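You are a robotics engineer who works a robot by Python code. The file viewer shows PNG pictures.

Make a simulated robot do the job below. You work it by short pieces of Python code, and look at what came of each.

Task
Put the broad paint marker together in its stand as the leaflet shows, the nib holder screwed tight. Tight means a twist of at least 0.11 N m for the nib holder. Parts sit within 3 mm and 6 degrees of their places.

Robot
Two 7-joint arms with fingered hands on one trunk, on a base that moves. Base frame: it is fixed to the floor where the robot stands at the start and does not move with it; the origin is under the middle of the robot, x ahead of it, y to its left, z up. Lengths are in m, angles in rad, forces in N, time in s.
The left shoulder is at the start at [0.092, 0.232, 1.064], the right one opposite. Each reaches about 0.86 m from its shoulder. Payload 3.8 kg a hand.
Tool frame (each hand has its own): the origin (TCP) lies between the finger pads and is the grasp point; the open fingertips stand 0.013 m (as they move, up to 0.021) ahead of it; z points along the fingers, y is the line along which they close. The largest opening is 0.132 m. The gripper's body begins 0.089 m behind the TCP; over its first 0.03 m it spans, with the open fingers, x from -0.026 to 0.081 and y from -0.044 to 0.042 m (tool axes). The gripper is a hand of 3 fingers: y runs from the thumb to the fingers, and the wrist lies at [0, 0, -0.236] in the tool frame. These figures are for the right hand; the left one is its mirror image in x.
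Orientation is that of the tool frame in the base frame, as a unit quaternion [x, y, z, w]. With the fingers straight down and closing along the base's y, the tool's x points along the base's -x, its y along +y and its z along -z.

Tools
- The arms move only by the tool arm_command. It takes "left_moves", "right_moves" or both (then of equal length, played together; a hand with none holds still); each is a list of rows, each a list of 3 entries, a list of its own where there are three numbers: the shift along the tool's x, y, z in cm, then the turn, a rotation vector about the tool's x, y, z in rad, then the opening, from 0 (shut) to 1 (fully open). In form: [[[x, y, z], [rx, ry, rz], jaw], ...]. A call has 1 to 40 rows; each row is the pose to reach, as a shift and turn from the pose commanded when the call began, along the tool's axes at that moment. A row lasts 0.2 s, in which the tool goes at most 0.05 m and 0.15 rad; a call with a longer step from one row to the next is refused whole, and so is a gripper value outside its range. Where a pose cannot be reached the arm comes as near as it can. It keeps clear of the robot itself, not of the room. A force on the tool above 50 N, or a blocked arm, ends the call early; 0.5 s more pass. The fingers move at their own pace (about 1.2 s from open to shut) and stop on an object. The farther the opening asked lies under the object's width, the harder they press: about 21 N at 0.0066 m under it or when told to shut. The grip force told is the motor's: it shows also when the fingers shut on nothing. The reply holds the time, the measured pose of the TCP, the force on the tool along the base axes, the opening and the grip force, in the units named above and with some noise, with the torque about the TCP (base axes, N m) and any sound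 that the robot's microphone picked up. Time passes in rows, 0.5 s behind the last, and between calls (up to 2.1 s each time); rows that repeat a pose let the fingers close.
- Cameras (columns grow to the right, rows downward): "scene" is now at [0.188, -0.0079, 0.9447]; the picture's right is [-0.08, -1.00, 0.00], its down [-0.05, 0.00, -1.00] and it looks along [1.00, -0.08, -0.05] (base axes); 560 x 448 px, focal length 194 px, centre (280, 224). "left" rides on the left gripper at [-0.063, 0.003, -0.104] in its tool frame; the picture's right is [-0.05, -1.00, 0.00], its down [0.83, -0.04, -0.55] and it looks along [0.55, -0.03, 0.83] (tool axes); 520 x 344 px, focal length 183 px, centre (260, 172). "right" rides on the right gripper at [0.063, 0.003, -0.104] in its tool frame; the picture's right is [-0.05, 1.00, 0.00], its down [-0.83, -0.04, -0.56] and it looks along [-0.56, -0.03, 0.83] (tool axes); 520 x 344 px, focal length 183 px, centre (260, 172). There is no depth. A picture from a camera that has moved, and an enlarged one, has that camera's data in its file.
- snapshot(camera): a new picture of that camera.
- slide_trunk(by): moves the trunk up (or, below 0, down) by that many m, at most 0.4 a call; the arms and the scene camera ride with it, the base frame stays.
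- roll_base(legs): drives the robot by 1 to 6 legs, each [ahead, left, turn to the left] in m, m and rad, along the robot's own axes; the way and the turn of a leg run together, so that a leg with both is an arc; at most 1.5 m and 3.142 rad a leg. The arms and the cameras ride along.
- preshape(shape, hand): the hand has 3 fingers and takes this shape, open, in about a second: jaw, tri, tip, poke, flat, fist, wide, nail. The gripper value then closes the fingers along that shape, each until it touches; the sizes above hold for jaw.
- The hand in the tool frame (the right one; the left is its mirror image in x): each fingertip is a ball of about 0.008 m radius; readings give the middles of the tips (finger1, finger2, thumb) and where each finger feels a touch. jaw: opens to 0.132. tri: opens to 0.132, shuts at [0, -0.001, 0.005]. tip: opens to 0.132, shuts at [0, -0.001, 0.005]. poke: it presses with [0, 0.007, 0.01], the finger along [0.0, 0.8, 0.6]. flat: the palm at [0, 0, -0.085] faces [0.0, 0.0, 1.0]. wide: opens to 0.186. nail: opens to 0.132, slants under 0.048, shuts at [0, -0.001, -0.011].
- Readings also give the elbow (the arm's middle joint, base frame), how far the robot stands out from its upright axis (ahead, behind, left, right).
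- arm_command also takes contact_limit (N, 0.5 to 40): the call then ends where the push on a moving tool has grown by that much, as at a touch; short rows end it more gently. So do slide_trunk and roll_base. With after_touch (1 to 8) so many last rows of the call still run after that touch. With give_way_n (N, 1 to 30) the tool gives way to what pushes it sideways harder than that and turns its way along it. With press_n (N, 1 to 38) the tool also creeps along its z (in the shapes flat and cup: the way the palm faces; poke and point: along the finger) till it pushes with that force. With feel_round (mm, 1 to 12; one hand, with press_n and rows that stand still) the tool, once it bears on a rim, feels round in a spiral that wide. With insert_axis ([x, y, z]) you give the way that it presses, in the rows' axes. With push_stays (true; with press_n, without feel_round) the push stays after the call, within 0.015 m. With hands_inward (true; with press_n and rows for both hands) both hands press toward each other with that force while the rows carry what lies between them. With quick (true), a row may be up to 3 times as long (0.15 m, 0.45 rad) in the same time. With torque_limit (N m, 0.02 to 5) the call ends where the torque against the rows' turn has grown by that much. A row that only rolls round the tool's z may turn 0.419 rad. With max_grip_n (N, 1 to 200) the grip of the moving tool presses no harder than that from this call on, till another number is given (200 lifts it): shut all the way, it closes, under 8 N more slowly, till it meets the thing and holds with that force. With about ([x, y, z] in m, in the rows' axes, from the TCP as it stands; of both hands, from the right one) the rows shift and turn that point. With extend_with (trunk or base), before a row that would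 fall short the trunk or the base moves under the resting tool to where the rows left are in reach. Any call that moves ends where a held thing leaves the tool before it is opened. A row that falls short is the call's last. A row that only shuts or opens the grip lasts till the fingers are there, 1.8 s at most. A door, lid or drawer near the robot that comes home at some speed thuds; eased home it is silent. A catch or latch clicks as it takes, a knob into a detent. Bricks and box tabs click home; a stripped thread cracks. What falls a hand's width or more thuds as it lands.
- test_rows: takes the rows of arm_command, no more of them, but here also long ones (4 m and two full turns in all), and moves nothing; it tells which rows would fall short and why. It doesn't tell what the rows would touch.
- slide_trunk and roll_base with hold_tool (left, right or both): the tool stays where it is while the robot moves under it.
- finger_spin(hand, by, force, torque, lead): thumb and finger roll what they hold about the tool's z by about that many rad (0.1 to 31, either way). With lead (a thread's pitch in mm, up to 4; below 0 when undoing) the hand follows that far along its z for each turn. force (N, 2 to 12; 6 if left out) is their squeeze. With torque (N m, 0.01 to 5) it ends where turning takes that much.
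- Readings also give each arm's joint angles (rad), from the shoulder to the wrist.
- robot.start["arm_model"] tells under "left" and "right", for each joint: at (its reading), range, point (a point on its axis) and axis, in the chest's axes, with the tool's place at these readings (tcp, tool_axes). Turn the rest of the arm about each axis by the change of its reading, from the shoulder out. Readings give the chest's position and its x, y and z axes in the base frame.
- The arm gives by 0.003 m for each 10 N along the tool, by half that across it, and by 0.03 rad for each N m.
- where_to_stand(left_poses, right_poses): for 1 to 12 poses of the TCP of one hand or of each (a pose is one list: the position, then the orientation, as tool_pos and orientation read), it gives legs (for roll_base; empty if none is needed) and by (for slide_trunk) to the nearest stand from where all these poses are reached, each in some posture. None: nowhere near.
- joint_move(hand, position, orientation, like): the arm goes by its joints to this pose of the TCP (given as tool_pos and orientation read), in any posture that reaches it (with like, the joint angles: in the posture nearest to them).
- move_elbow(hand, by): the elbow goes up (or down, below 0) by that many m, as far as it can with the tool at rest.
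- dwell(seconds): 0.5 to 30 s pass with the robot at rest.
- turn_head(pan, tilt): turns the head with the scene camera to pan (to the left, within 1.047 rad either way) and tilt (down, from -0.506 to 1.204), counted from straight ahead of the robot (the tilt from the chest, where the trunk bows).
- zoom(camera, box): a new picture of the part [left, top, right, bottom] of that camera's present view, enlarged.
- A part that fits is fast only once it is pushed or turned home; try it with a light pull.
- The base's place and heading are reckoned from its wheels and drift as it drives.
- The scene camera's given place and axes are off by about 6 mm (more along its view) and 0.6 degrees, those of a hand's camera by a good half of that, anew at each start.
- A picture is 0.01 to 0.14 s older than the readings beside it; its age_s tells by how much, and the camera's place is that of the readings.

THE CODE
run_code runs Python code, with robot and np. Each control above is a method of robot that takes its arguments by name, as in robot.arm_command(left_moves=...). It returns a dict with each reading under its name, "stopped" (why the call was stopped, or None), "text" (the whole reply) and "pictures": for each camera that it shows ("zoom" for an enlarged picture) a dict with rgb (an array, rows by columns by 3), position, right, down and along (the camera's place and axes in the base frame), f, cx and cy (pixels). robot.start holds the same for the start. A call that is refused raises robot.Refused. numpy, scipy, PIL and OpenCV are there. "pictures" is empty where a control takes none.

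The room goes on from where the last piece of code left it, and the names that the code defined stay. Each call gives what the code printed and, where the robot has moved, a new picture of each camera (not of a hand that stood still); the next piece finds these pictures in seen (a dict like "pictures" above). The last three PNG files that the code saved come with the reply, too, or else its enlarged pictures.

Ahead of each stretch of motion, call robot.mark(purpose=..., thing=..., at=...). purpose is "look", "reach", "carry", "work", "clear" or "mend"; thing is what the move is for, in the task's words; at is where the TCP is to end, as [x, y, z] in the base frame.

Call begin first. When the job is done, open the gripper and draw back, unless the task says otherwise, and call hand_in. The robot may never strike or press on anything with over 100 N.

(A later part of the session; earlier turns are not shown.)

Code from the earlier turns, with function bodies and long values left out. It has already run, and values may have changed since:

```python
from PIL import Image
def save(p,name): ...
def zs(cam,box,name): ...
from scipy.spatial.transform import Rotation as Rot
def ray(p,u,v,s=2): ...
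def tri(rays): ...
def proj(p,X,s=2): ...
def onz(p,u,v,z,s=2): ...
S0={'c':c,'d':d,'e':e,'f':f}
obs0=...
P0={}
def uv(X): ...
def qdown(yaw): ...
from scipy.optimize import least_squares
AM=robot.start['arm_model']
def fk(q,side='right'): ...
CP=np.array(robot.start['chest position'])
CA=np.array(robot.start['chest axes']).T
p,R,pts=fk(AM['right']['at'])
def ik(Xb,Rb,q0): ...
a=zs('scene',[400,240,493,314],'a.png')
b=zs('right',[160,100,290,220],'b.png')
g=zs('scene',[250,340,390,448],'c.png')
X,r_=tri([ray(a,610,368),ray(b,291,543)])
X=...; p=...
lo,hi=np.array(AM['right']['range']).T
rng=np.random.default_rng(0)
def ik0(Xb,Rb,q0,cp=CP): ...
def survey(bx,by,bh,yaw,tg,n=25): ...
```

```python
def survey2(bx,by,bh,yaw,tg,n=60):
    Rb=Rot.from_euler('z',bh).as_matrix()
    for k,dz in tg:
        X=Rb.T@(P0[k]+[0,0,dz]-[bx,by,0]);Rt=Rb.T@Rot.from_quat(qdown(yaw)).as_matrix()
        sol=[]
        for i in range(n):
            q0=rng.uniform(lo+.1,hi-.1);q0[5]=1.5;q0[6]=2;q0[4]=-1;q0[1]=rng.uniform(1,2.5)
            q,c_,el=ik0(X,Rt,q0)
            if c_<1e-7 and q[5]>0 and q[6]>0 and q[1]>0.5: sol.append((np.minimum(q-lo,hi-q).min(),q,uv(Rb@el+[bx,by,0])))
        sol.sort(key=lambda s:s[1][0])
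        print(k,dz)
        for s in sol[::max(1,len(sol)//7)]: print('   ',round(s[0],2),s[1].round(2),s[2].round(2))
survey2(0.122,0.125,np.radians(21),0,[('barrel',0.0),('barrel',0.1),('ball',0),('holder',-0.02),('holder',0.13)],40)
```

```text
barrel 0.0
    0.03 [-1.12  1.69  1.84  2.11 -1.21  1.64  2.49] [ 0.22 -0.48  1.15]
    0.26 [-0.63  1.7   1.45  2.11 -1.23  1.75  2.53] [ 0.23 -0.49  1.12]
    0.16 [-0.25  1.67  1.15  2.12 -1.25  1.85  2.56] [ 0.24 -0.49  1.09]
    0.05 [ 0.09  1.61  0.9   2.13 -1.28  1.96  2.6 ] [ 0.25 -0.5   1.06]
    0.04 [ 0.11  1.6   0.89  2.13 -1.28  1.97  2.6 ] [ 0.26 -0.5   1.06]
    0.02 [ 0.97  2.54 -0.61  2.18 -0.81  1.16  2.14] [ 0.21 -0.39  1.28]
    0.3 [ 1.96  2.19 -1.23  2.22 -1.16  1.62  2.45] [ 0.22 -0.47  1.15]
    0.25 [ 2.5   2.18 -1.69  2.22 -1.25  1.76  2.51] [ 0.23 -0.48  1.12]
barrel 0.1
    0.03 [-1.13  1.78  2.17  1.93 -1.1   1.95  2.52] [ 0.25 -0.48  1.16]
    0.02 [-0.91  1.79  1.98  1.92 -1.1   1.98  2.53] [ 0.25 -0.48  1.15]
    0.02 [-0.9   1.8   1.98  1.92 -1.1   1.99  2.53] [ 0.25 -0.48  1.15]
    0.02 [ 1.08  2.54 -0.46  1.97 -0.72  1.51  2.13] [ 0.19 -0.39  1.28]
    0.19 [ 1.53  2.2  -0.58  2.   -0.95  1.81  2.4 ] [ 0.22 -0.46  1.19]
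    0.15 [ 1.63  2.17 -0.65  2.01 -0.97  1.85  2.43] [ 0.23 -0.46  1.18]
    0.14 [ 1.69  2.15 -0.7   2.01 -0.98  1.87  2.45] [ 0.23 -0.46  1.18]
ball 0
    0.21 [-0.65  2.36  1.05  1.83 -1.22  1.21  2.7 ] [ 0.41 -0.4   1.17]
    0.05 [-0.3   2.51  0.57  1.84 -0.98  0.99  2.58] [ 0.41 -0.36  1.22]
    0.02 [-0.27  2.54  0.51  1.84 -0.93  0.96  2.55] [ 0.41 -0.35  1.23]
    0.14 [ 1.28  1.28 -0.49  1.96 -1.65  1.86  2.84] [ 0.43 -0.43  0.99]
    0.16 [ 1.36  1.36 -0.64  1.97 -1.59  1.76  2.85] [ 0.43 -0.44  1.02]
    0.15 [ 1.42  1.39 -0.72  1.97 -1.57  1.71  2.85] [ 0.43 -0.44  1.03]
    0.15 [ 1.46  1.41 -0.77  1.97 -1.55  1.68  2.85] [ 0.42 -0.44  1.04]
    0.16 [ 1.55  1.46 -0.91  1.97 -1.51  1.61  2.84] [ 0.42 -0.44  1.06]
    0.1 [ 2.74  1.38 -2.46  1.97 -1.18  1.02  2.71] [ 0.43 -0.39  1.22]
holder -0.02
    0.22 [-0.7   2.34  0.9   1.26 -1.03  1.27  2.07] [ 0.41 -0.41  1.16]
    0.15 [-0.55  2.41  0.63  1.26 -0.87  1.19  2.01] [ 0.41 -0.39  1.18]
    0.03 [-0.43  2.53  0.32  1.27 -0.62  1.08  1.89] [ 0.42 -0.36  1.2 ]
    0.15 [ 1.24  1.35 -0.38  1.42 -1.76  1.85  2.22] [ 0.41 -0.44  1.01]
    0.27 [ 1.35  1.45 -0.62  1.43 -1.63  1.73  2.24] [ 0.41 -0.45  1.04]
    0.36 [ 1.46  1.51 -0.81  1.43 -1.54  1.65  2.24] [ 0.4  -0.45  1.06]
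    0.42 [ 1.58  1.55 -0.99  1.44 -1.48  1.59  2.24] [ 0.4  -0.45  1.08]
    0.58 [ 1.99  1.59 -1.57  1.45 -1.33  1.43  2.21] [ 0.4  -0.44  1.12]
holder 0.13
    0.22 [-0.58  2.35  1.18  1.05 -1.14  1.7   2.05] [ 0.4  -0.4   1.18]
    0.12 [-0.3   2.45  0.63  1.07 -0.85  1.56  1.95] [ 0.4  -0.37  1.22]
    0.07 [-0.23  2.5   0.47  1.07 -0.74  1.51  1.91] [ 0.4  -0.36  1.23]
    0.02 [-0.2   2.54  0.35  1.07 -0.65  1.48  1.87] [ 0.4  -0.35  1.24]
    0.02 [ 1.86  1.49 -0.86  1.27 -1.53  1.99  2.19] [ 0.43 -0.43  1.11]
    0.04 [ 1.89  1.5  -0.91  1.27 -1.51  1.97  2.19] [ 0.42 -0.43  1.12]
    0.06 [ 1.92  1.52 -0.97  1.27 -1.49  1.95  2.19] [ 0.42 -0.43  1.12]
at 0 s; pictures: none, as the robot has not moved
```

```python
robot.mark(purpose='reach',thing='mixing ball of the paint marker',at=[0.49,0.055,1.113])
r=robot.roll_base(legs=[[0.138,0.100,0.366]])
print(r['text'])
```

```text
t: 1.9
left_tool_pos: [0.429, 0.3249, 1.0759]
left_orientation: [-0.186, 0.983, 0.0, 0.001]
left_wrist_force: [-0.6, -0.3, 0.7]
left_torque: [0.01, 0.0, 0.02]
left_grip_width: 0.132
left_grip_force: 0.1
left_shape: jaw
left_fingertips: [[-0.0116, 0.0738, 0.0049], [0.0126, 0.0745, 0.0048], [0.0009, -0.0755, 0.0041]]
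left_joint angles: [2.52, 1.037, -1.162, 1.923, -0.93, 1.803, 0.005]
left_elbow: [0.3052, 0.5819, 1.2295]
right_tool_pos: [0.4816, 0.0648, 1.1151]
right_orientation: [-0.185, 0.983, 0.001, 0.0]
right_wrist_force: [-0.2, 0.0, -0.4]
right_torque: [-0.01, -0.01, -0.02]
right_grip_width: 0.1322
right_grip_force: 0.0
right_shape: jaw
right_fingertips: [[0.0118, 0.0741, 0.0043], [-0.0114, 0.074, 0.0049], [0.0003, -0.0747, 0.0038]]
right_joint angles: [0.557, 2.56, 0.632, 1.937, -0.471, 1.62, 2.445]
right_elbow: [0.3707, -0.2135, 1.3105]
trunk travel left (down, up): [-0.35, 0.132]
robot x, y, heading: [0.1163, 0.1307, 0.373]
stands out: [0.453, 0.28, 0.421, 0.486]
chest position: [0.1577, 0.1436, 1.0496]
chest axes: [[0.8142, 0.317, -0.4864], [-0.3631, 0.9318, -0.0005], [0.453, 0.177, 0.8738]]
head pan, tilt: [-0.082, 0.045]
at 2 s; pictures: scene, right, left
```

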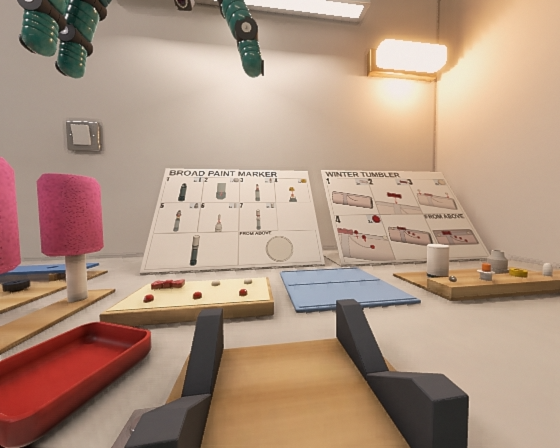

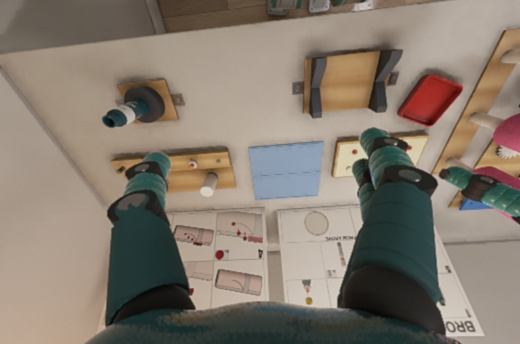

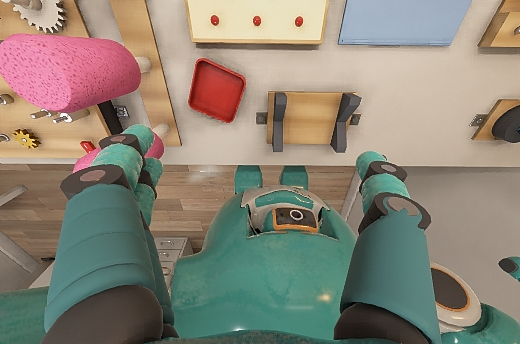

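```python
S1={k:v for k,v in seen.items()}
a=zs('scene',[135,150,335,285],'a.png')
b=zs('scene',[150,170,243,244],'b.png')
g=zs('scene',[215,170,308,244],'c.png')
```

```text
at 2 s; pictures: a.png, b.png, c.png
```

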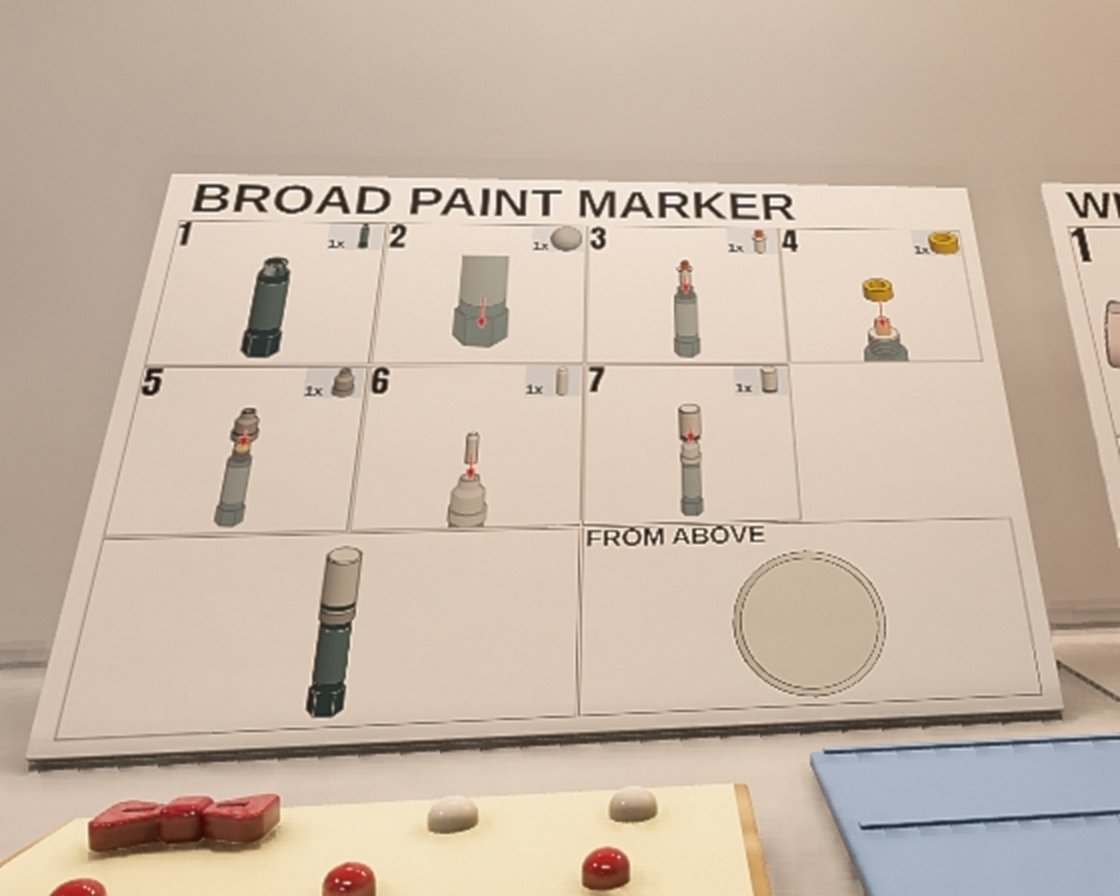

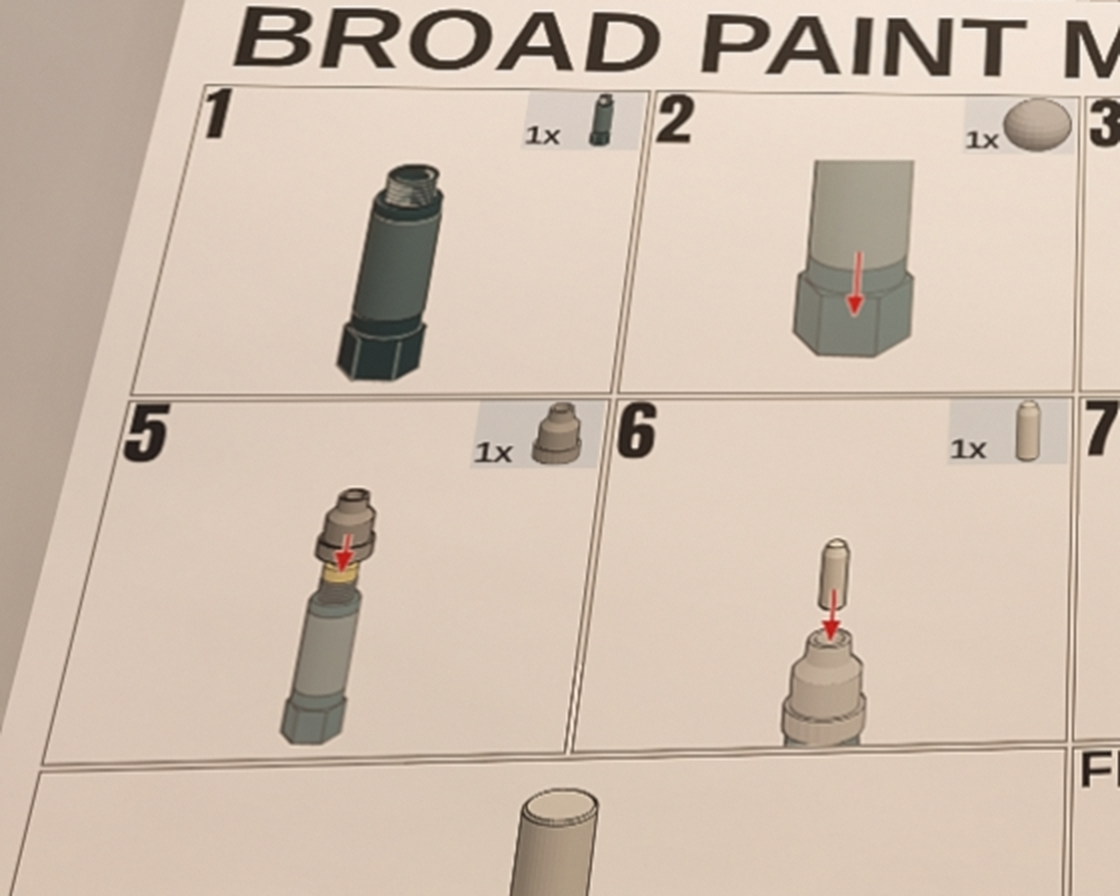

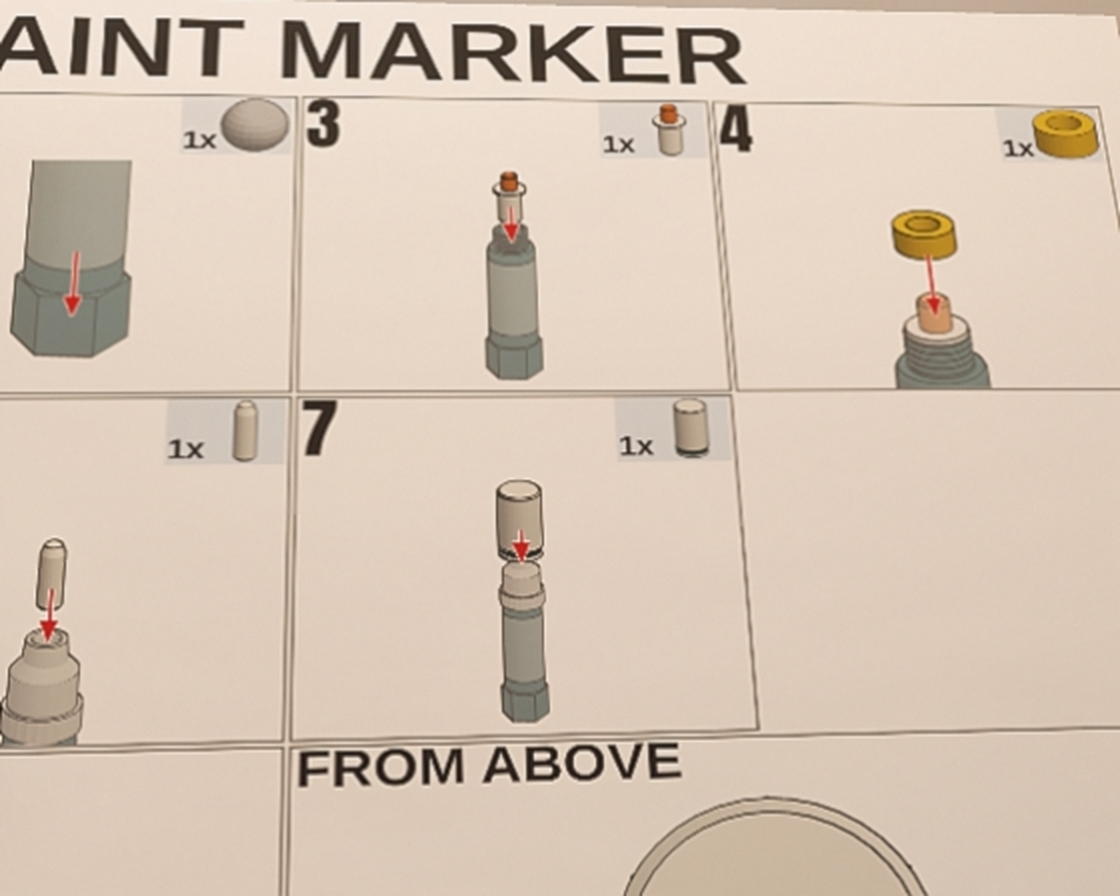

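```python
robot.mark(purpose='look',thing='marker stand and parts rack',at=[0.4816,0.0648,1.1151])
r=robot.turn_head(pan=-0.98,tilt=0.08)
robot.mark(purpose='reach',thing='mixing ball of the paint marker',at=[0.672,0.026,0.90])
r=robot.preshape(shape='nail',hand='right')
print(r['text'])
```

```text
t: 4.2
left_tool_pos: [0.4289, 0.3245, 1.0762]
left_orientation: [-0.186, 0.983, 0.0, 0.001]
left_wrist_force: [0.0, -0.8, 0.5]
left_torque: [-0.01, 0.01, 0.0]
left_grip_width: 0.132
left_grip_force: 0.1
left_shape: jaw
left_fingertips: [[-0.0116, 0.0738, 0.0049], [0.0126, 0.0745, 0.0048], [0.0009, -0.0755, 0.0041]]
left_joint angles: [2.52, 1.037, -1.162, 1.923, -0.929, 1.803, 0.005]
left_elbow: [0.3052, 0.5819, 1.2295]
right_tool_pos: [0.4815, 0.0645, 1.1152]
right_orientation: [-0.185, 0.983, 0.001, 0.0]
right_wrist_force: [-0.2, -0.9, -0.7]
right_torque: [0.01, -0.03, 0.01]
right_grip_width: 0.1322
right_grip_force: 0.1
right_shape: nail
right_fingertips: [[0.0118, 0.0741, 0.0043], [-0.0114, 0.074, 0.0049], [0.0003, -0.0747, 0.0038]]
right_joint angles: [0.557, 2.56, 0.632, 1.937, -0.469, 1.62, 2.445]
right_elbow: [0.3707, -0.2135, 1.3105]
trunk travel left (down, up): [-0.35, 0.132]
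robot x, y, heading: [0.1165, 0.1309, 0.373]
stands out: [0.453, 0.28, 0.42, 0.487]
chest position: [0.1576, 0.1432, 1.0497]
chest axes: [[0.8143, 0.3175, -0.4859], [-0.3633, 0.9317, 0.0], [0.4527, 0.1765, 0.874]]
head pan, tilt: [-0.6, 0.08]
at 4 s; pictures: scene
```

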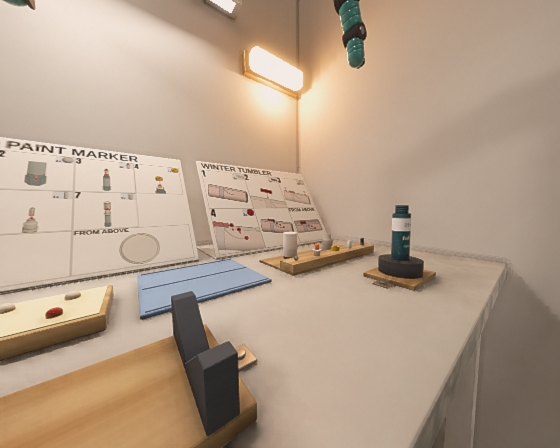

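```python
def zoomat(cam,X,name=None,half=None,full=None):
    p=full or robot.snapshot(camera=cam)['pictures'][cam]
    u,v=proj(p,X,1)
    H,W=p['rgb'].shape[:2]
    hw=half or W/12; hh=hw*H/W
    u=np.clip(u,hw,W-hw);v=np.clip(v,hh,H-hh)
    box=[int(round(u-hw)),int(round(v-hh)),int(round(u+hw)),int(round(v+hh))]
    rr=robot.zoom(camera=cam,box=box);z=rr['pictures']['zoom'];z['cam']=cam
    if name: Image.fromarray(z['rgb']).resize((z['rgb'].shape[1]*2,z['rgb'].shape[0]*2),Image.LANCZOS).save(name)
    return z
sA=zoomat('scene',P0['ring']+[-0.02,0.03,0],'a.png')
sB=zoomat('scene',P0['barrel']+[0,0,-0.05],'b.png',half=62)
rA=zoomat('right',(P0['ball']+P0['barrel'])/2+[0.02,0,-0.01],'c.png',half=80)
print(robot.snapshot(camera='right').keys())
for p in (sA,sB,rA): print({a:b for a,b in p.items() if a!='rgb'})
```

```text
dict_keys(['stopped', 'text', 'taken', 'pictures'])
{'position': array([0.2943, 0.138 , 0.9412]), 'right': array([-0.2266, -0.974 ,  0.    ]), 'down': array([-0.0787,  0.0183, -0.9967]), 'along': array([ 0.9708, -0.2259, -0.0808]), 'f': 1155.3, 'cx': 17.9, 'cy': 75.1, 'age_s': 0.039, 'cam': 'scene'}
{'position': array([0.2943, 0.138 , 0.9412]), 'right': array([-0.2266, -0.974 ,  0.    ]), 'down': array([-0.0787,  0.0183, -0.9967]), 'along': array([ 0.9708, -0.2259, -0.0808]), 'f': 875.8, 'cx': -243.9, 'cy': 176.6, 'age_s': 0.039, 'cam': 'scene'}
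{'position': array([0.4196, 0.0425, 1.2188]), 'right': array([-0.3132,  0.9497,  0.0016]), 'down': array([0.7896, 0.2594, 0.5561]), 'along': array([ 0.5277,  0.1754, -0.8311]), 'f': 593.9, 'cx': 522.9, 'cy': 223.9, 'age_s': 0.03, 'cam': 'right'}
at 4 s; pictures: a.png, b.png, c.png
```

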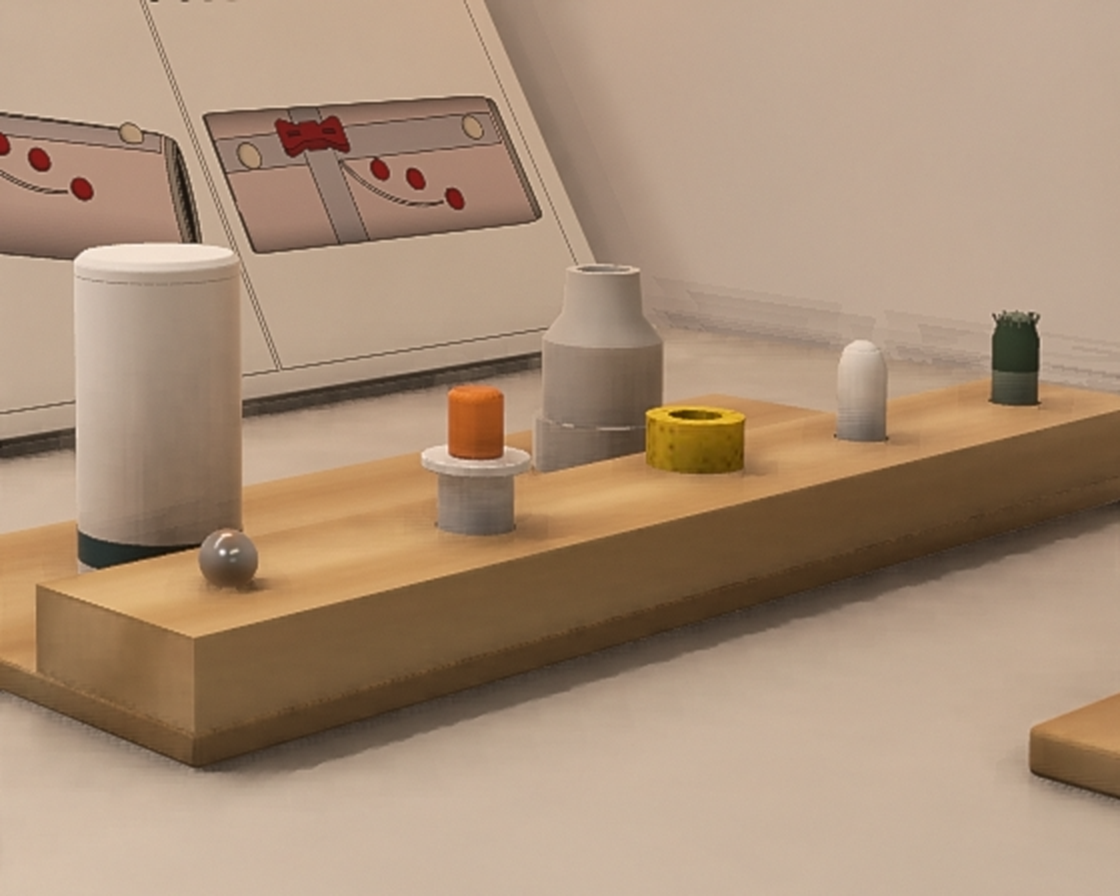

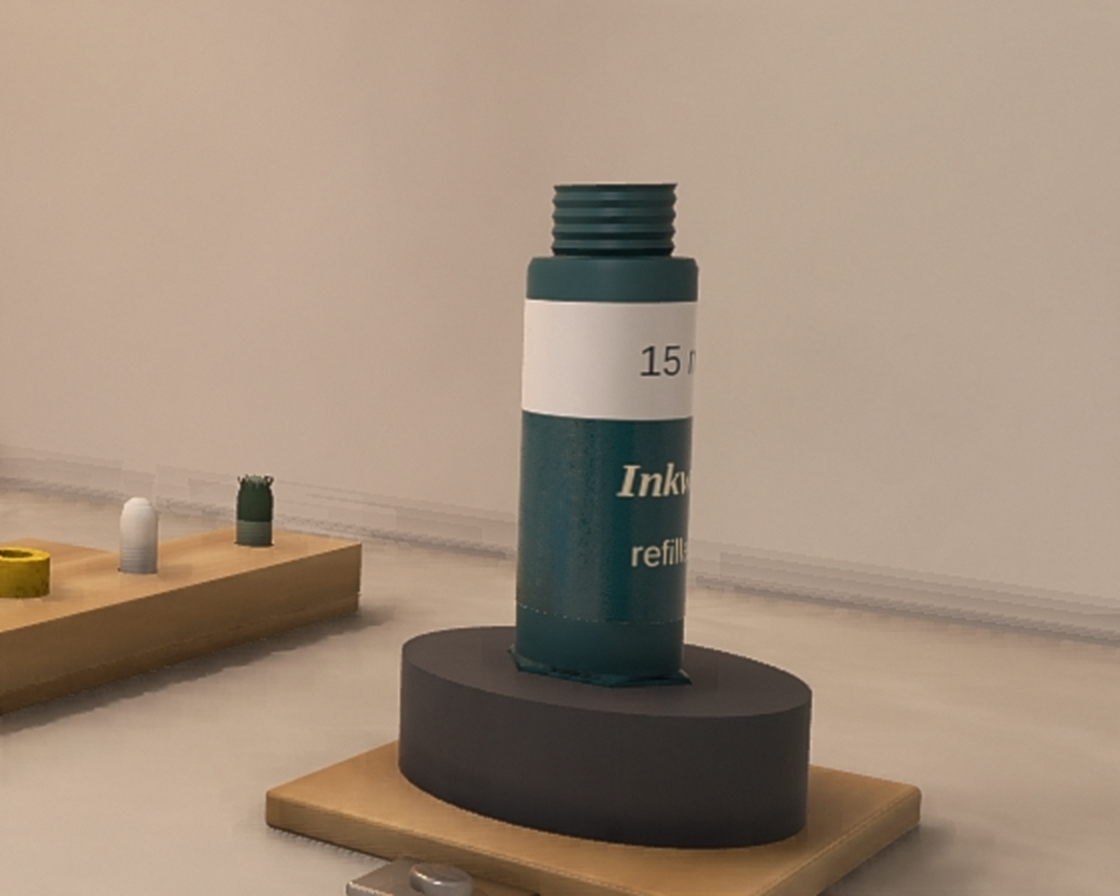

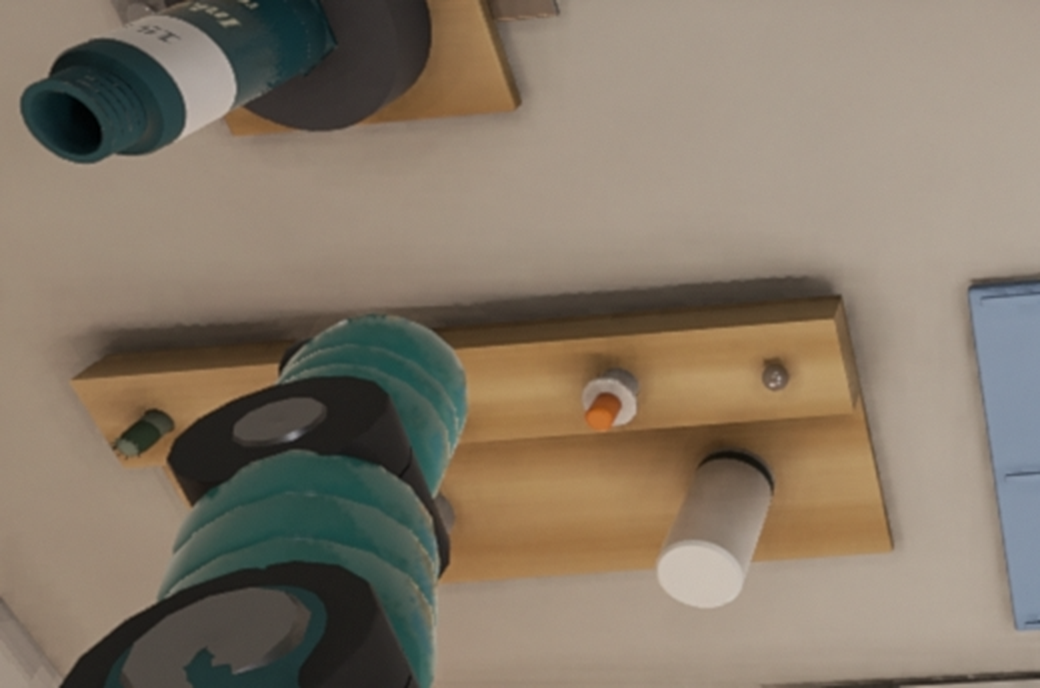

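```python
OBS=[]   # (name,pic,u,v,cam,stand,sigma px)
def add(name,p,u,v,cam=None,stand=1,sg=1.5):
    OBS.append((name,{k:(np.array(x) if k in('position','right','down','along') else x) for k,x in p.items() if k!='rgb'},u,v,cam or p['cam'],stand,sg))
for k,o in obs0.items():
    for (p,u,v) in o:
        if p is None: continue
        add(k,p,u,v,'scene' if (p is S0['c'] or p is S0['d']) else 'right',0,2.0)
for k,u,v in [('ball',228.5,559),('valve',476,390),('ring',696,414),('holder',603.5,268),('nib',862,343),('cap',156,256),('rackcorner',195,638)]: add(k,sA,u,v)
for k,u,v in [('barrel',615,184),('nib',139,499),('screwL',441,874)]: add(k,sB,u,v)
add('screwL',S0['c'],847,768,'scene',0,2)
for k,u,v in [('barrel',68,120),('ball',775,376),('valve',600,418),('cap',700,573),('rackcorner',835,317)]: add(k,rA,u,v)
CAL={'scene':np.zeros(6),'right':np.zeros(6)}
def camfix(p,cam,cal=None):
    c=(cal or CAL)[cam]
    B=np.c_[p['right'],p['down'],p['along']]
    U,_,Vt=np.linalg.svd(B);B=U@Vt
    B2=B@Rot.from_rotvec(c[3:]).as_matrix()
    q=dict(p);q['position']=p['position']+B@c[:3];q['right'],q['down'],q['along']=B2.T
    return q
P={k:v.copy() for k,v in P0.items()};P['screwL']=np.array([0.55,-0.07,0.823])
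def bundle(verbose=True):
    global CAL,P
    names=sorted({o[0] for o in OBS})
    views=sorted({(o[4],)+tuple(np.round(o[1]['position'],4)) for o in OBS})
    vi={v:i for i,v in enumerate(views)}
    x0=np.r_[CAL['scene'],CAL['right'],0,0,0,np.concatenate([P[n] for n in names]),np.zeros(6*len(views))]
    nP=3*len(names)
    def res(x,det=False):
        cal={'scene':x[:6],'right':x[6:12]};dr=x[12:15]
        pts=dict(zip(names,x[15:15+nP].reshape(-1,3)));vn=x[15+nP:].reshape(-1,6)
        out=[];D=[]
        for n,p,u,v,cam,st,sg in OBS:
            X=pts[n]
            if st==0: X=Rot.from_euler('z',dr[2]).apply(X)+[dr[0],dr[1],0]
            w=vn[vi[(cam,)+tuple(np.round(p['position'],4))]]
            e=proj(camfix(p,cam,{cam:cal[cam]+w}),X)-[u,v];out+=list(e/sg);D.append((n,cam,st,e.round(1)))
        out+=list(x[:6]/[.004,.004,.006,.007,.007,.007])+list(x[6:12]/[.0025,.0025,.003,.004,.004,.004])+list(dr/[.01,.01,.02])
        out+=list((vn/[.0003,.0003,.0003,.0008,.0008,.0008]).ravel())
        return D if det else np.array(out)
    s=least_squares(res,x0,x_scale=1e-3)
    x=s.x;CAL={'scene':x[:6],'right':x[6:12]}
    C=np.linalg.inv(s.jac.T@s.jac);sd=np.sqrt(np.diag(C))
    for i,n in enumerate(names):
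        P[n]=x[15+3*i:18+3*i]
        if verbose: print(n,P[n],(sd[15+3*i:18+3*i]*1000).round(1))
    if verbose:
        print('scene',x[:6],'right',x[6:12],'sd',sd[6:12],'drift',x[12:15],'chi2',2*s.cost,len(s.fun)-len(x))
        print([d for d in res(x,True) if np.abs(d[3]).max()>3])
bundle()
for i in range(3):
    p=robot.snapshot(camera='right')['pictures']['right'];print(p['position'],p['along'])
```

```text
ball [0.6588 0.0165 0.8424] [4.7 2.5 4.2]
barrel [ 0.5791 -0.1493  0.9434] [3.7 3.5 3.3]
cap [0.7228 0.0095 0.8847] [5.4 2.6 3.9]
holder [ 0.7814 -0.1141  0.8696] [6.2 3.6 4.2]
nib [ 0.7303 -0.1476  0.8587] [5.6 3.8 4.2]
rackcorner [0.6307 0.0311 0.8383] [4.3 2.4 4.2]
ring [ 0.7174 -0.1015  0.8487] [5.4 3.4 4.2]
screwL [ 0.554  -0.0925  0.8231] [3.6 3.2 4.2]
screwR [ 0.6035 -0.206   0.8233] [4.2 4.2 4.3]
valve [ 0.6825 -0.0382  0.8632] [4.9 2.8 4. ]
scene [ 0.0024 -0.0006  0.0083 -0.0005  0.0061  0.0123] right [ 0.0002 -0.0004 -0.      0.0028 -0.0039 -0.006 ] sd [0.0021 0.0023 0.0023 0.0031 0.003  0.0031] drift [ 0.0023 -0.0026  0.0092] chi2 18.48077416818247 40
[]
[0.4196 0.0425 1.2188] [ 0.5277  0.1754 -0.8311]
[0.4196 0.0425 1.2188] [ 0.5277  0.1754 -0.8311]
[0.4196 0.0425 1.2188] [ 0.5277  0.1754 -0.8311]
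at 4 s; pictures: none, as the robot has not moved
```

```python
from scipy.interpolate import CubicSpline, PchipInterpolator
last=r
def pose(): return np.array(last['right_tool_pos']),Rot.from_quat(last['right_orientation'])
def Rdown(yaw): return Rot.from_quat(qdown(yaw))
JAW=[1.0]
def brief(r):
    print('stopped:',r['stopped'],'| t',r['t'],'pos',r['right_tool_pos'],'q',r['right_orientation'],'F',r['right_wrist_force'],'T',r['right_torque'])
    print('  width',r['right_grip_width'],'gripF',r['right_grip_force'],'tips',r['right_fingertips'],'joints',r['right_joint angles'],'elbow uv',uv(r['right_elbow']).round(3))
    known=('t:','left_','right_tool','right_ori','right_wrist','right_torque','right_grip_','right_shape','right_fingertips','right_joint','right_elbow','trunk travel','robot x','stands out','chest','head pan')
    for l in r['text'].split('\n'):
        if not l.startswith(known): print('  >',l)
def rows_to(wps,Rt=None,jaw=None,vmax=0.035,nmin=3,jaw_by=0.8,turn_by=1.0,hold=0):
    p0,R0=pose()
    pts=np.array([p0]+[np.array(w,float) for w in wps])
    seg=np.maximum(np.linalg.norm(np.diff(pts,axis=0),axis=1),1e-6);s=np.r_[0,np.cumsum(seg)]
    f=PchipInterpolator(s,pts,axis=0)
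    ss=np.linspace(0,s[-1],400);pp=f(ss);al=np.r_[0,np.cumsum(np.linalg.norm(np.diff(pp,axis=0),axis=1))];L=al[-1]
    rv=np.zeros(3) if Rt is None else (R0.inv()*Rt).as_rotvec()
    n=int(max(nmin,np.ceil(1.5*L/vmax),np.ceil(1.5*np.linalg.norm(rv)/0.13/turn_by)))
    j0=JAW[0];j1=j0 if jaw is None else jaw
    rows=[]
    sm=lambda t:(lambda t:3*t*t-2*t**3)(min(1,t))
    for i in range(1,n+1):
        t=i/n;X=f(np.interp(sm(t)*L,al,ss)) if L>1e-6 else p0
        rows.append([list(map(float,R0.inv().apply(X-p0)*100)),list(map(float,rv*sm(t/turn_by))),float(j0+(j1-j0)*min(1,t/jaw_by))])
    return rows+[rows[-1]]*hold
def cmd(rows,**kw):
    global last
    last=robot.arm_command(right_moves=rows,**kw);JAW[0]=rows[-1][2];brief(last);return last
YAW=np.radians(10)
H=P['ball']+[0,0,0.055]
rows=rows_to([[0.60,0.03,1.0],H],Rdown(YAW),jaw=0.024/0.132)
t=robot.test_rows(right_moves=rows);print(len(rows),t['text'])
```

```text
13 every row is in reach
right fingertips at the last pose, as now bent (base frame): [[0.633, 0.086, 0.892], [0.657, 0.09, 0.892], [0.671, -0.059, 0.893]]
at 4 s; pictures: scene
```

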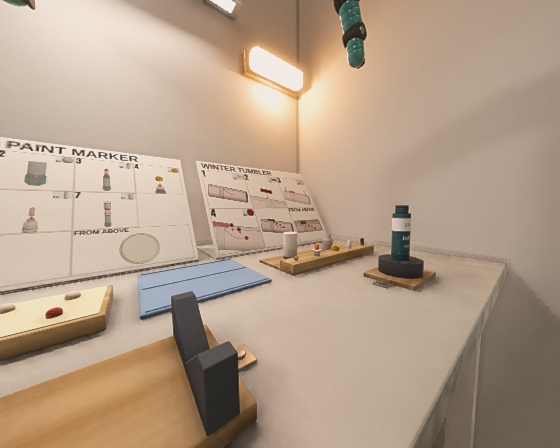

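```python
robot.mark(purpose='reach',thing='mixing ball of the paint marker',at=[float(x) for x in H])
cmd(rows)
sA=zoomat('scene',P['ball']+[0,0,0.03],'a.png')
rA=zoomat('right',P['ball']+[0,0,0.02],'b.png',half=90)
print({a:b for a,b in rA.items() if a!='rgb'})
```

```text
stopped: None | t 7.2 pos [0.6576, 0.0173, 0.8979] q [-0.085, 0.996, 0.0, 0.0] F [0.0, 0.1, -0.4] T [0.03, 0.0, 0.04]
  width 0.0242 gripF 0.0 tips [[0.0114, 0.0189, -0.0113], [-0.0116, 0.0189, -0.011], [0.0, -0.0218, -0.0124]] joints [-0.143, 2.414, 0.581, 1.854, -0.963, 1.18, 2.402] elbow uv [ 0.374 -0.375  1.232]
  > right joints allow a turn about the tool's z of: [0.698, -5.411]
{'position': array([0.595 , 0.0097, 1.0025]), 'right': array([-0.1186,  0.9929, -0.001 ]), 'down': array([0.8264, 0.0992, 0.5544]), 'along': array([ 0.5505,  0.0649, -0.8322]), 'f': 528.6, 'cx': 262.9, 'cy': 257.2, 'age_s': 0.026, 'cam': 'right'}
at 7 s; pictures: scene, right, a.png, b.png
```

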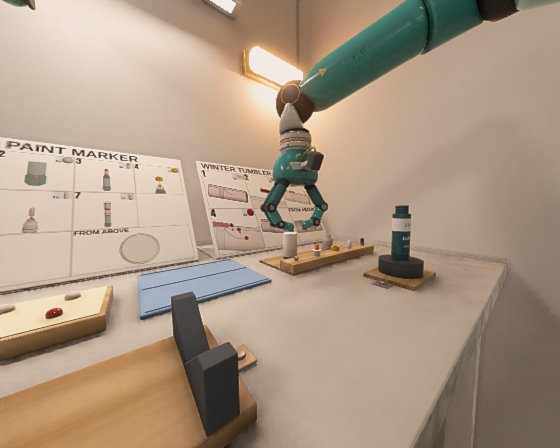

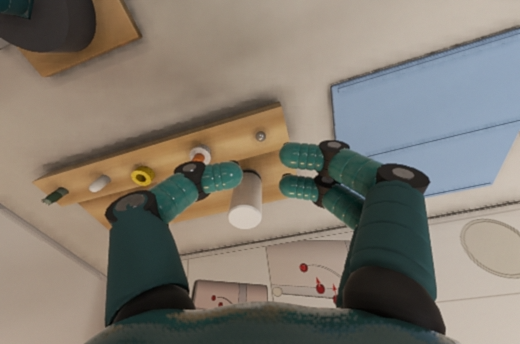

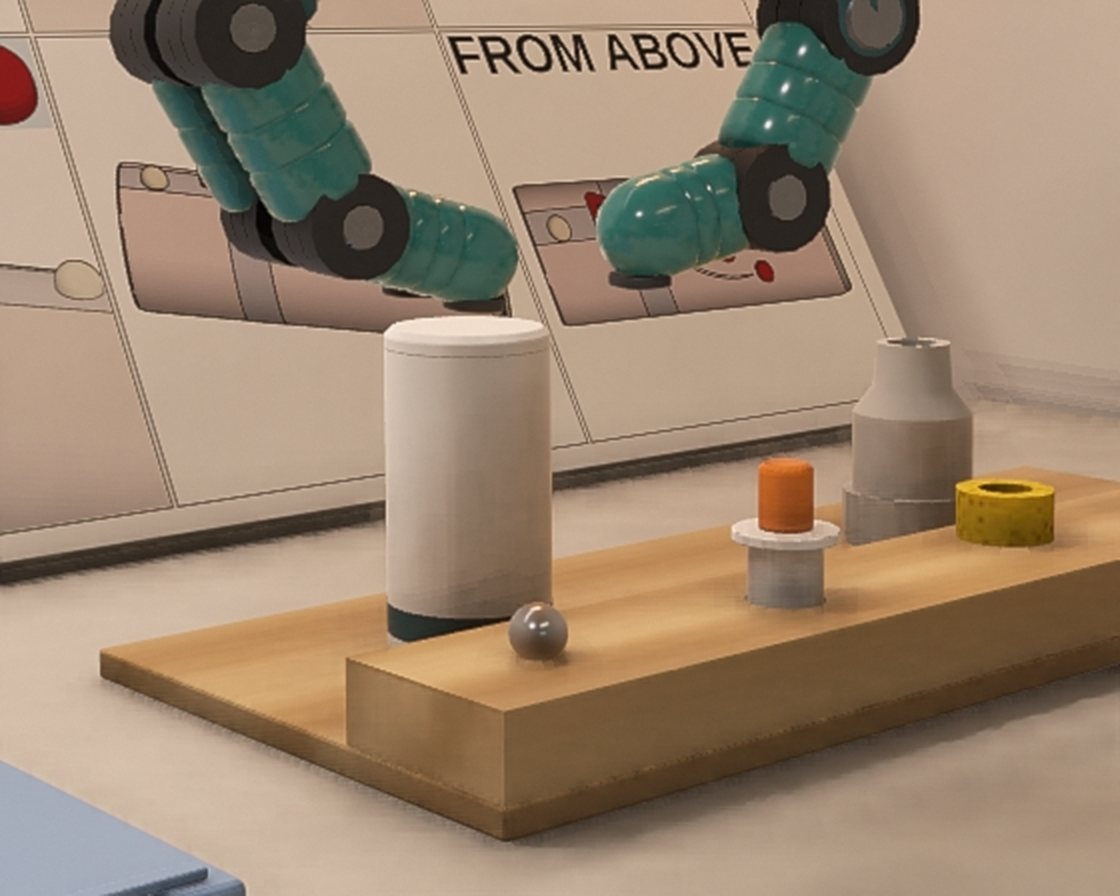

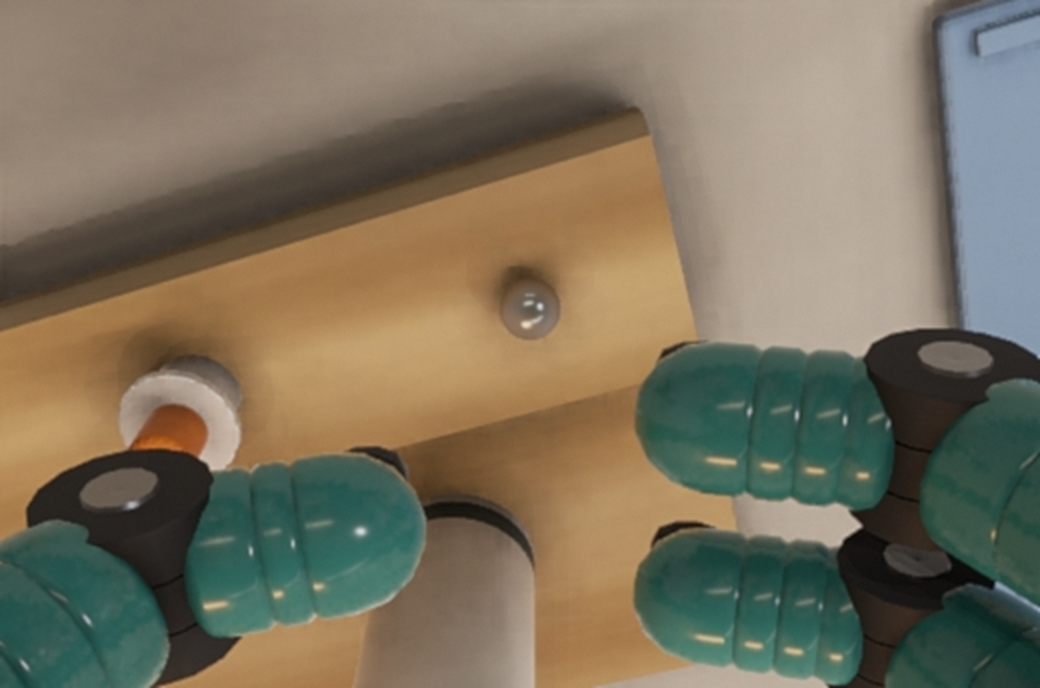

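```python
from PIL import ImageDraw
rB=zoomat('right',P['ring']+[0,0,0.0],'b.png',half=70)
def tipsW(r=None):
    r=r or last
    return np.array(r['right_tool_pos'])+Rot.from_quat(r['right_orientation']).apply(np.array(r['right_fingertips']))
def overlay(p,name,spheres=(),circles=(),pts=(),S=2):
    q=camfix(p,p['cam'])
    im=Image.fromarray(p['rgb']).resize((p['rgb'].shape[1]*S,p['rgb'].shape[0]*S),Image.LANCZOS);D=ImageDraw.Draw(im)
    t=np.linspace(0,2*np.pi,49)
    for X,rad in spheres:
        dv=X-q['position'];L=np.linalg.norm(dv);dv/=L;a_=np.cross(dv,[0.3,0.2,1]);a_/=np.linalg.norm(a_);b_=np.cross(dv,a_)
        cc=X-dv*rad*rad/L;rr=rad*np.sqrt(1-(rad/L)**2)
        for k in t:
            u,v=proj(q,cc+rr*(a_*np.cos(k)+b_*np.sin(k)),S);D.ellipse([u-1,v-1,u+1,v+1],fill=(255,0,0))
    for X,rad in circles:
        for k in t:
            u,v=proj(q,np.array(X)+rad*np.array([np.cos(k),np.sin(k),0]),S);D.ellipse([u-1,v-1,u+1,v+1],fill=(0,0,255))
    for X in pts:
        u,v=proj(q,X,S);D.line([u-7,v,u+7,v],fill=(255,0,255));D.line([u,v-7,u,v+7],fill=(255,0,255))
    im.save(name)
for k,u,v in [('ball',529.5,309),('rackcorner',652,134)]: add(k,rA,u,v,sg=1.0)
for k,u,v in [('ball',538.5,631),('valve',786,462),('ring',1005,487),('holder',913,342),('cap',465,329),('rackcorner',505,711)]: add(k,sA,u,v)
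bundle()
overlay(rA,'a.png',spheres=[(x,0.008) for x in tipsW()]+[(P['ball'],0.005)])
overlay(sA,'c.png',spheres=[(x,0.008) for x in tipsW()]+[(P['ball'],0.005)])
```

```text
ball [0.6613 0.0167 0.8422] [2.4 1.8 3.2]
barrel [ 0.5812 -0.1497  0.9433] [2.3 2.  2.9]
cap [0.7256 0.01   0.8847] [2.7 1.9 3.1]
holder [ 0.7848 -0.1142  0.8695] [3.1 2.2 3.4]
nib [ 0.7335 -0.1479  0.8586] [2.9 2.1 3.4]
rackcorner [0.6328 0.0316 0.8381] [2.1 1.7 3.1]
ring [ 0.7204 -0.1017  0.8485] [2.8 2.  3.3]
screwL [ 0.5559 -0.0925  0.8226] [2.3 1.9 3.2]
screwR [ 0.6062 -0.2067  0.8227] [2.5 2.1 3.4]
valve [ 0.685  -0.038   0.8632] [2.6 1.8 3.2]
scene [ 0.002  -0.0001  0.0089  0.0011  0.0048  0.0133] right [-0.0006 -0.0002 -0.0002 -0.0002 -0.0025 -0.0079] sd [0.0018 0.0021 0.0022 0.0022 0.0016 0.0028] drift [ 0.0023 -0.0029  0.0107] chi2 23.338313702438757 56
[]
at 7 s; pictures: b.png, a.png, c.png
```

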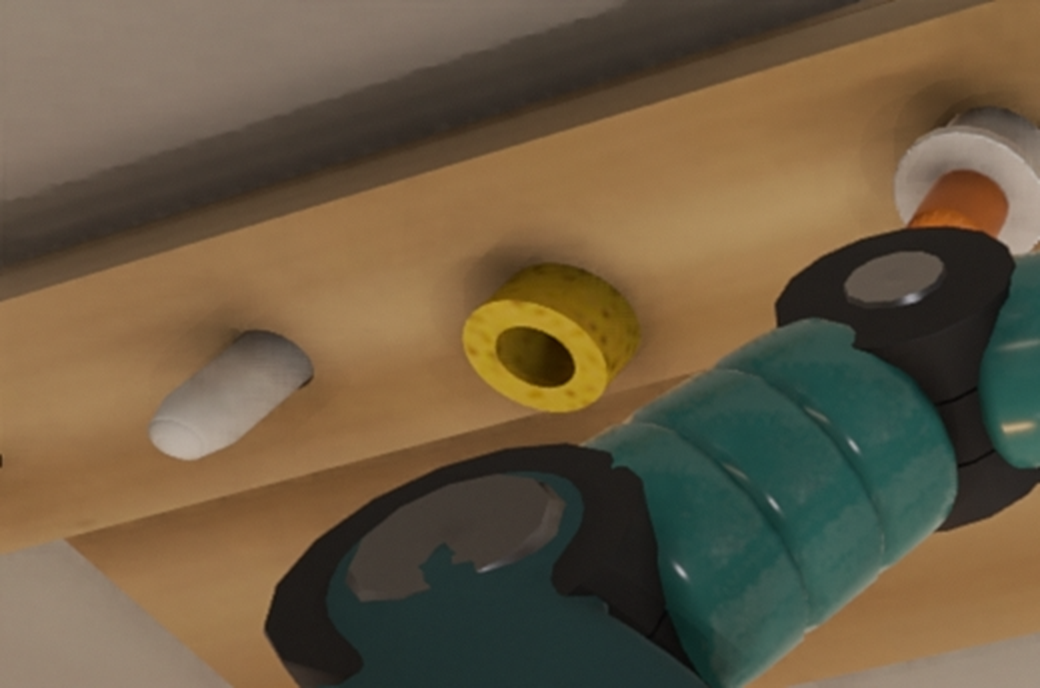

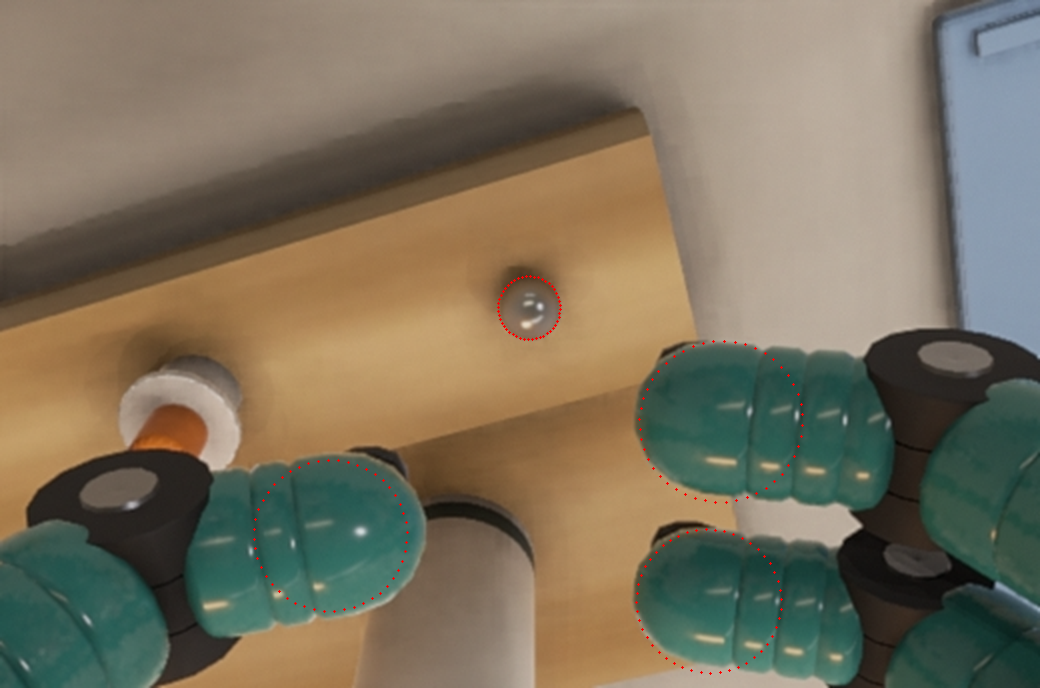

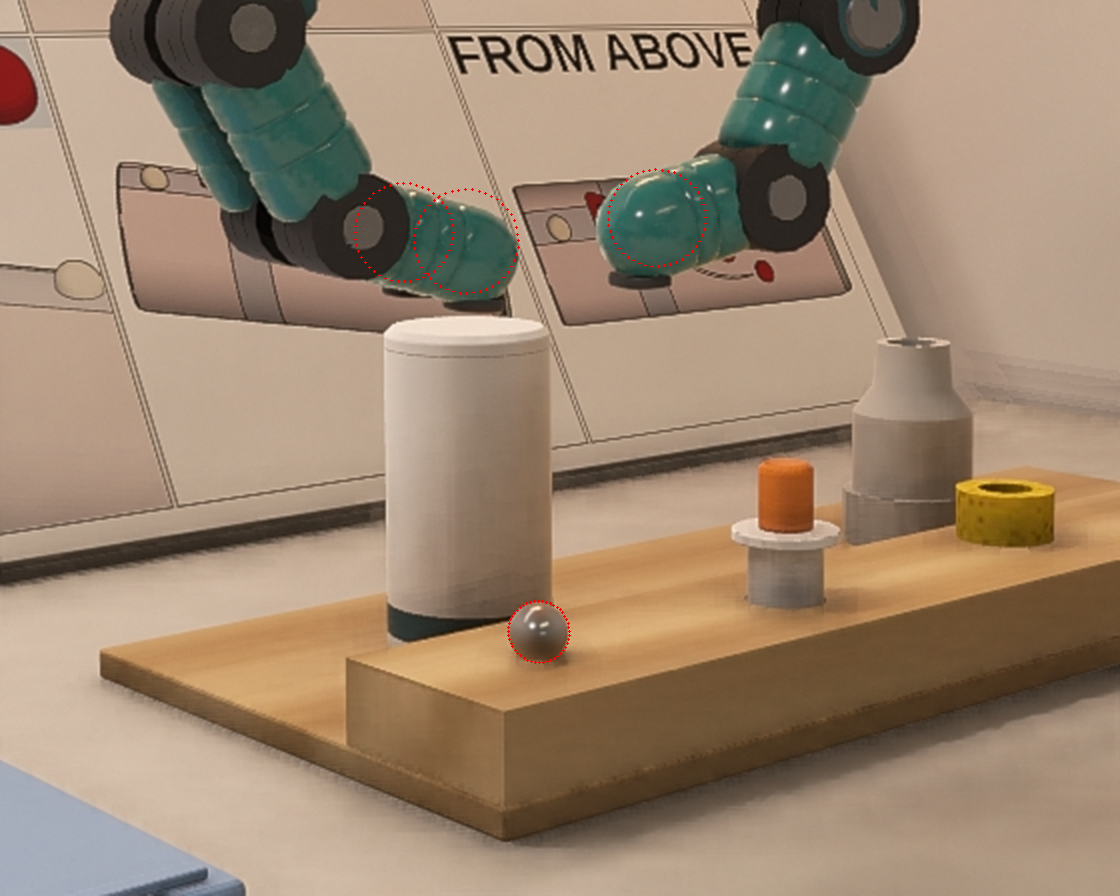

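```python
for k,u,v in [('ring',536,356),('nib',177,438)]: add(k,rB,u,v,sg=2)
bundle(False)
def tcp_for(X,off,R=None):
    R=R or Rdown(YAW)
    return np.array(X)-R.apply(off)
G=tcp_for(P['ball'],[0.0055,-0.0003,0.009]);print(P['ball'],G)
robot.mark(purpose='reach',thing='mixing ball of the paint marker',at=[float(x) for x in G])
last=robot.preshape(shape='tip',hand='right');JAW[0]=1.0;brief(last)
```

```text
[0.6622 0.0166 0.8411] [0.6676 0.0178 0.8501]
stopped: None | t 8.1 pos [0.6576, 0.0173, 0.8981] q [-0.085, 0.996, 0.0, 0.001] F [0.0, 0.4, -0.3] T [0.04, -0.02, -0.02]
  width 0.1283 gripF 0.1 tips [[0.0115, 0.0711, 0.0057], [-0.0121, 0.0721, 0.0058], [0.0004, -0.0739, 0.0041]] joints [-0.143, 2.414, 0.581, 1.855, -0.963, 1.18, 2.402] elbow uv [ 0.374 -0.375  1.232]
at 8 s; pictures: scene, right
```

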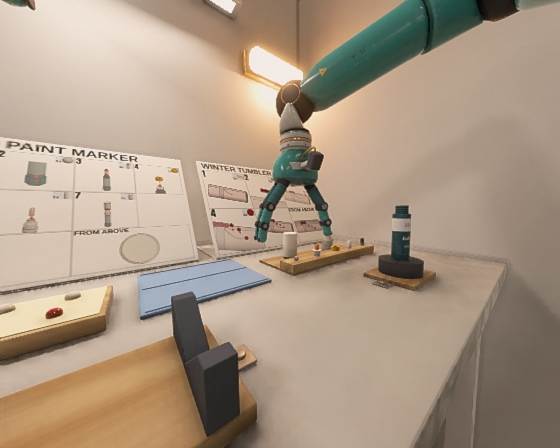

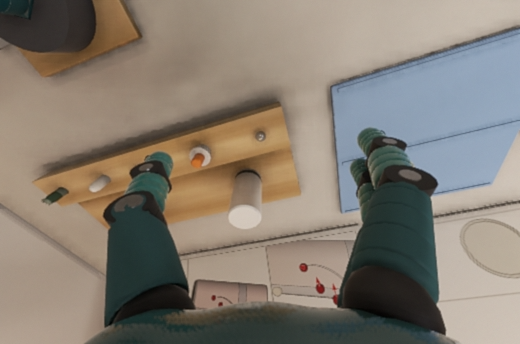

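```python
rows=rows_to([G+[0,0,0.013]],Rdown(YAW),jaw=0.018/0.132,nmin=7,jaw_by=0.15)
cmd(rows)
sA=zoomat('scene',P['ball']+[0,0,0.015],'a.png')
rA=zoomat('right',P['ball']+[0,0,0.01],'b.png',half=52)
overlay(sA,'a.png',spheres=[(x,0.0083) for x in tipsW()]+[(P['ball'],0.00475)])
overlay(rA,'b.png',spheres=[(x,0.0083) for x in tipsW()]+[(P['ball'],0.00475)])
```

```text
stopped: None | t 10.1 pos [0.6679, 0.0179, 0.8624] q [-0.09, 0.996, -0.002, 0.0] F [-0.3, 0.1, -0.2] T [0.02, 0.02, 0.01]
  width 0.029 gripF 0.8 tips [[0.0118, 0.0181, 0.0054], [-0.0124, 0.0183, 0.0053], [0.0002, -0.0291, 0.0044]] joints [-0.272, 2.428, 0.621, 1.836, -1.012, 1.107, 2.4] elbow uv [ 0.389 -0.372  1.218]
  > right joints allow a turn about the tool's z of: [0.698, -5.411]
at 10 s; pictures: scene, right, a.png, b.png
```

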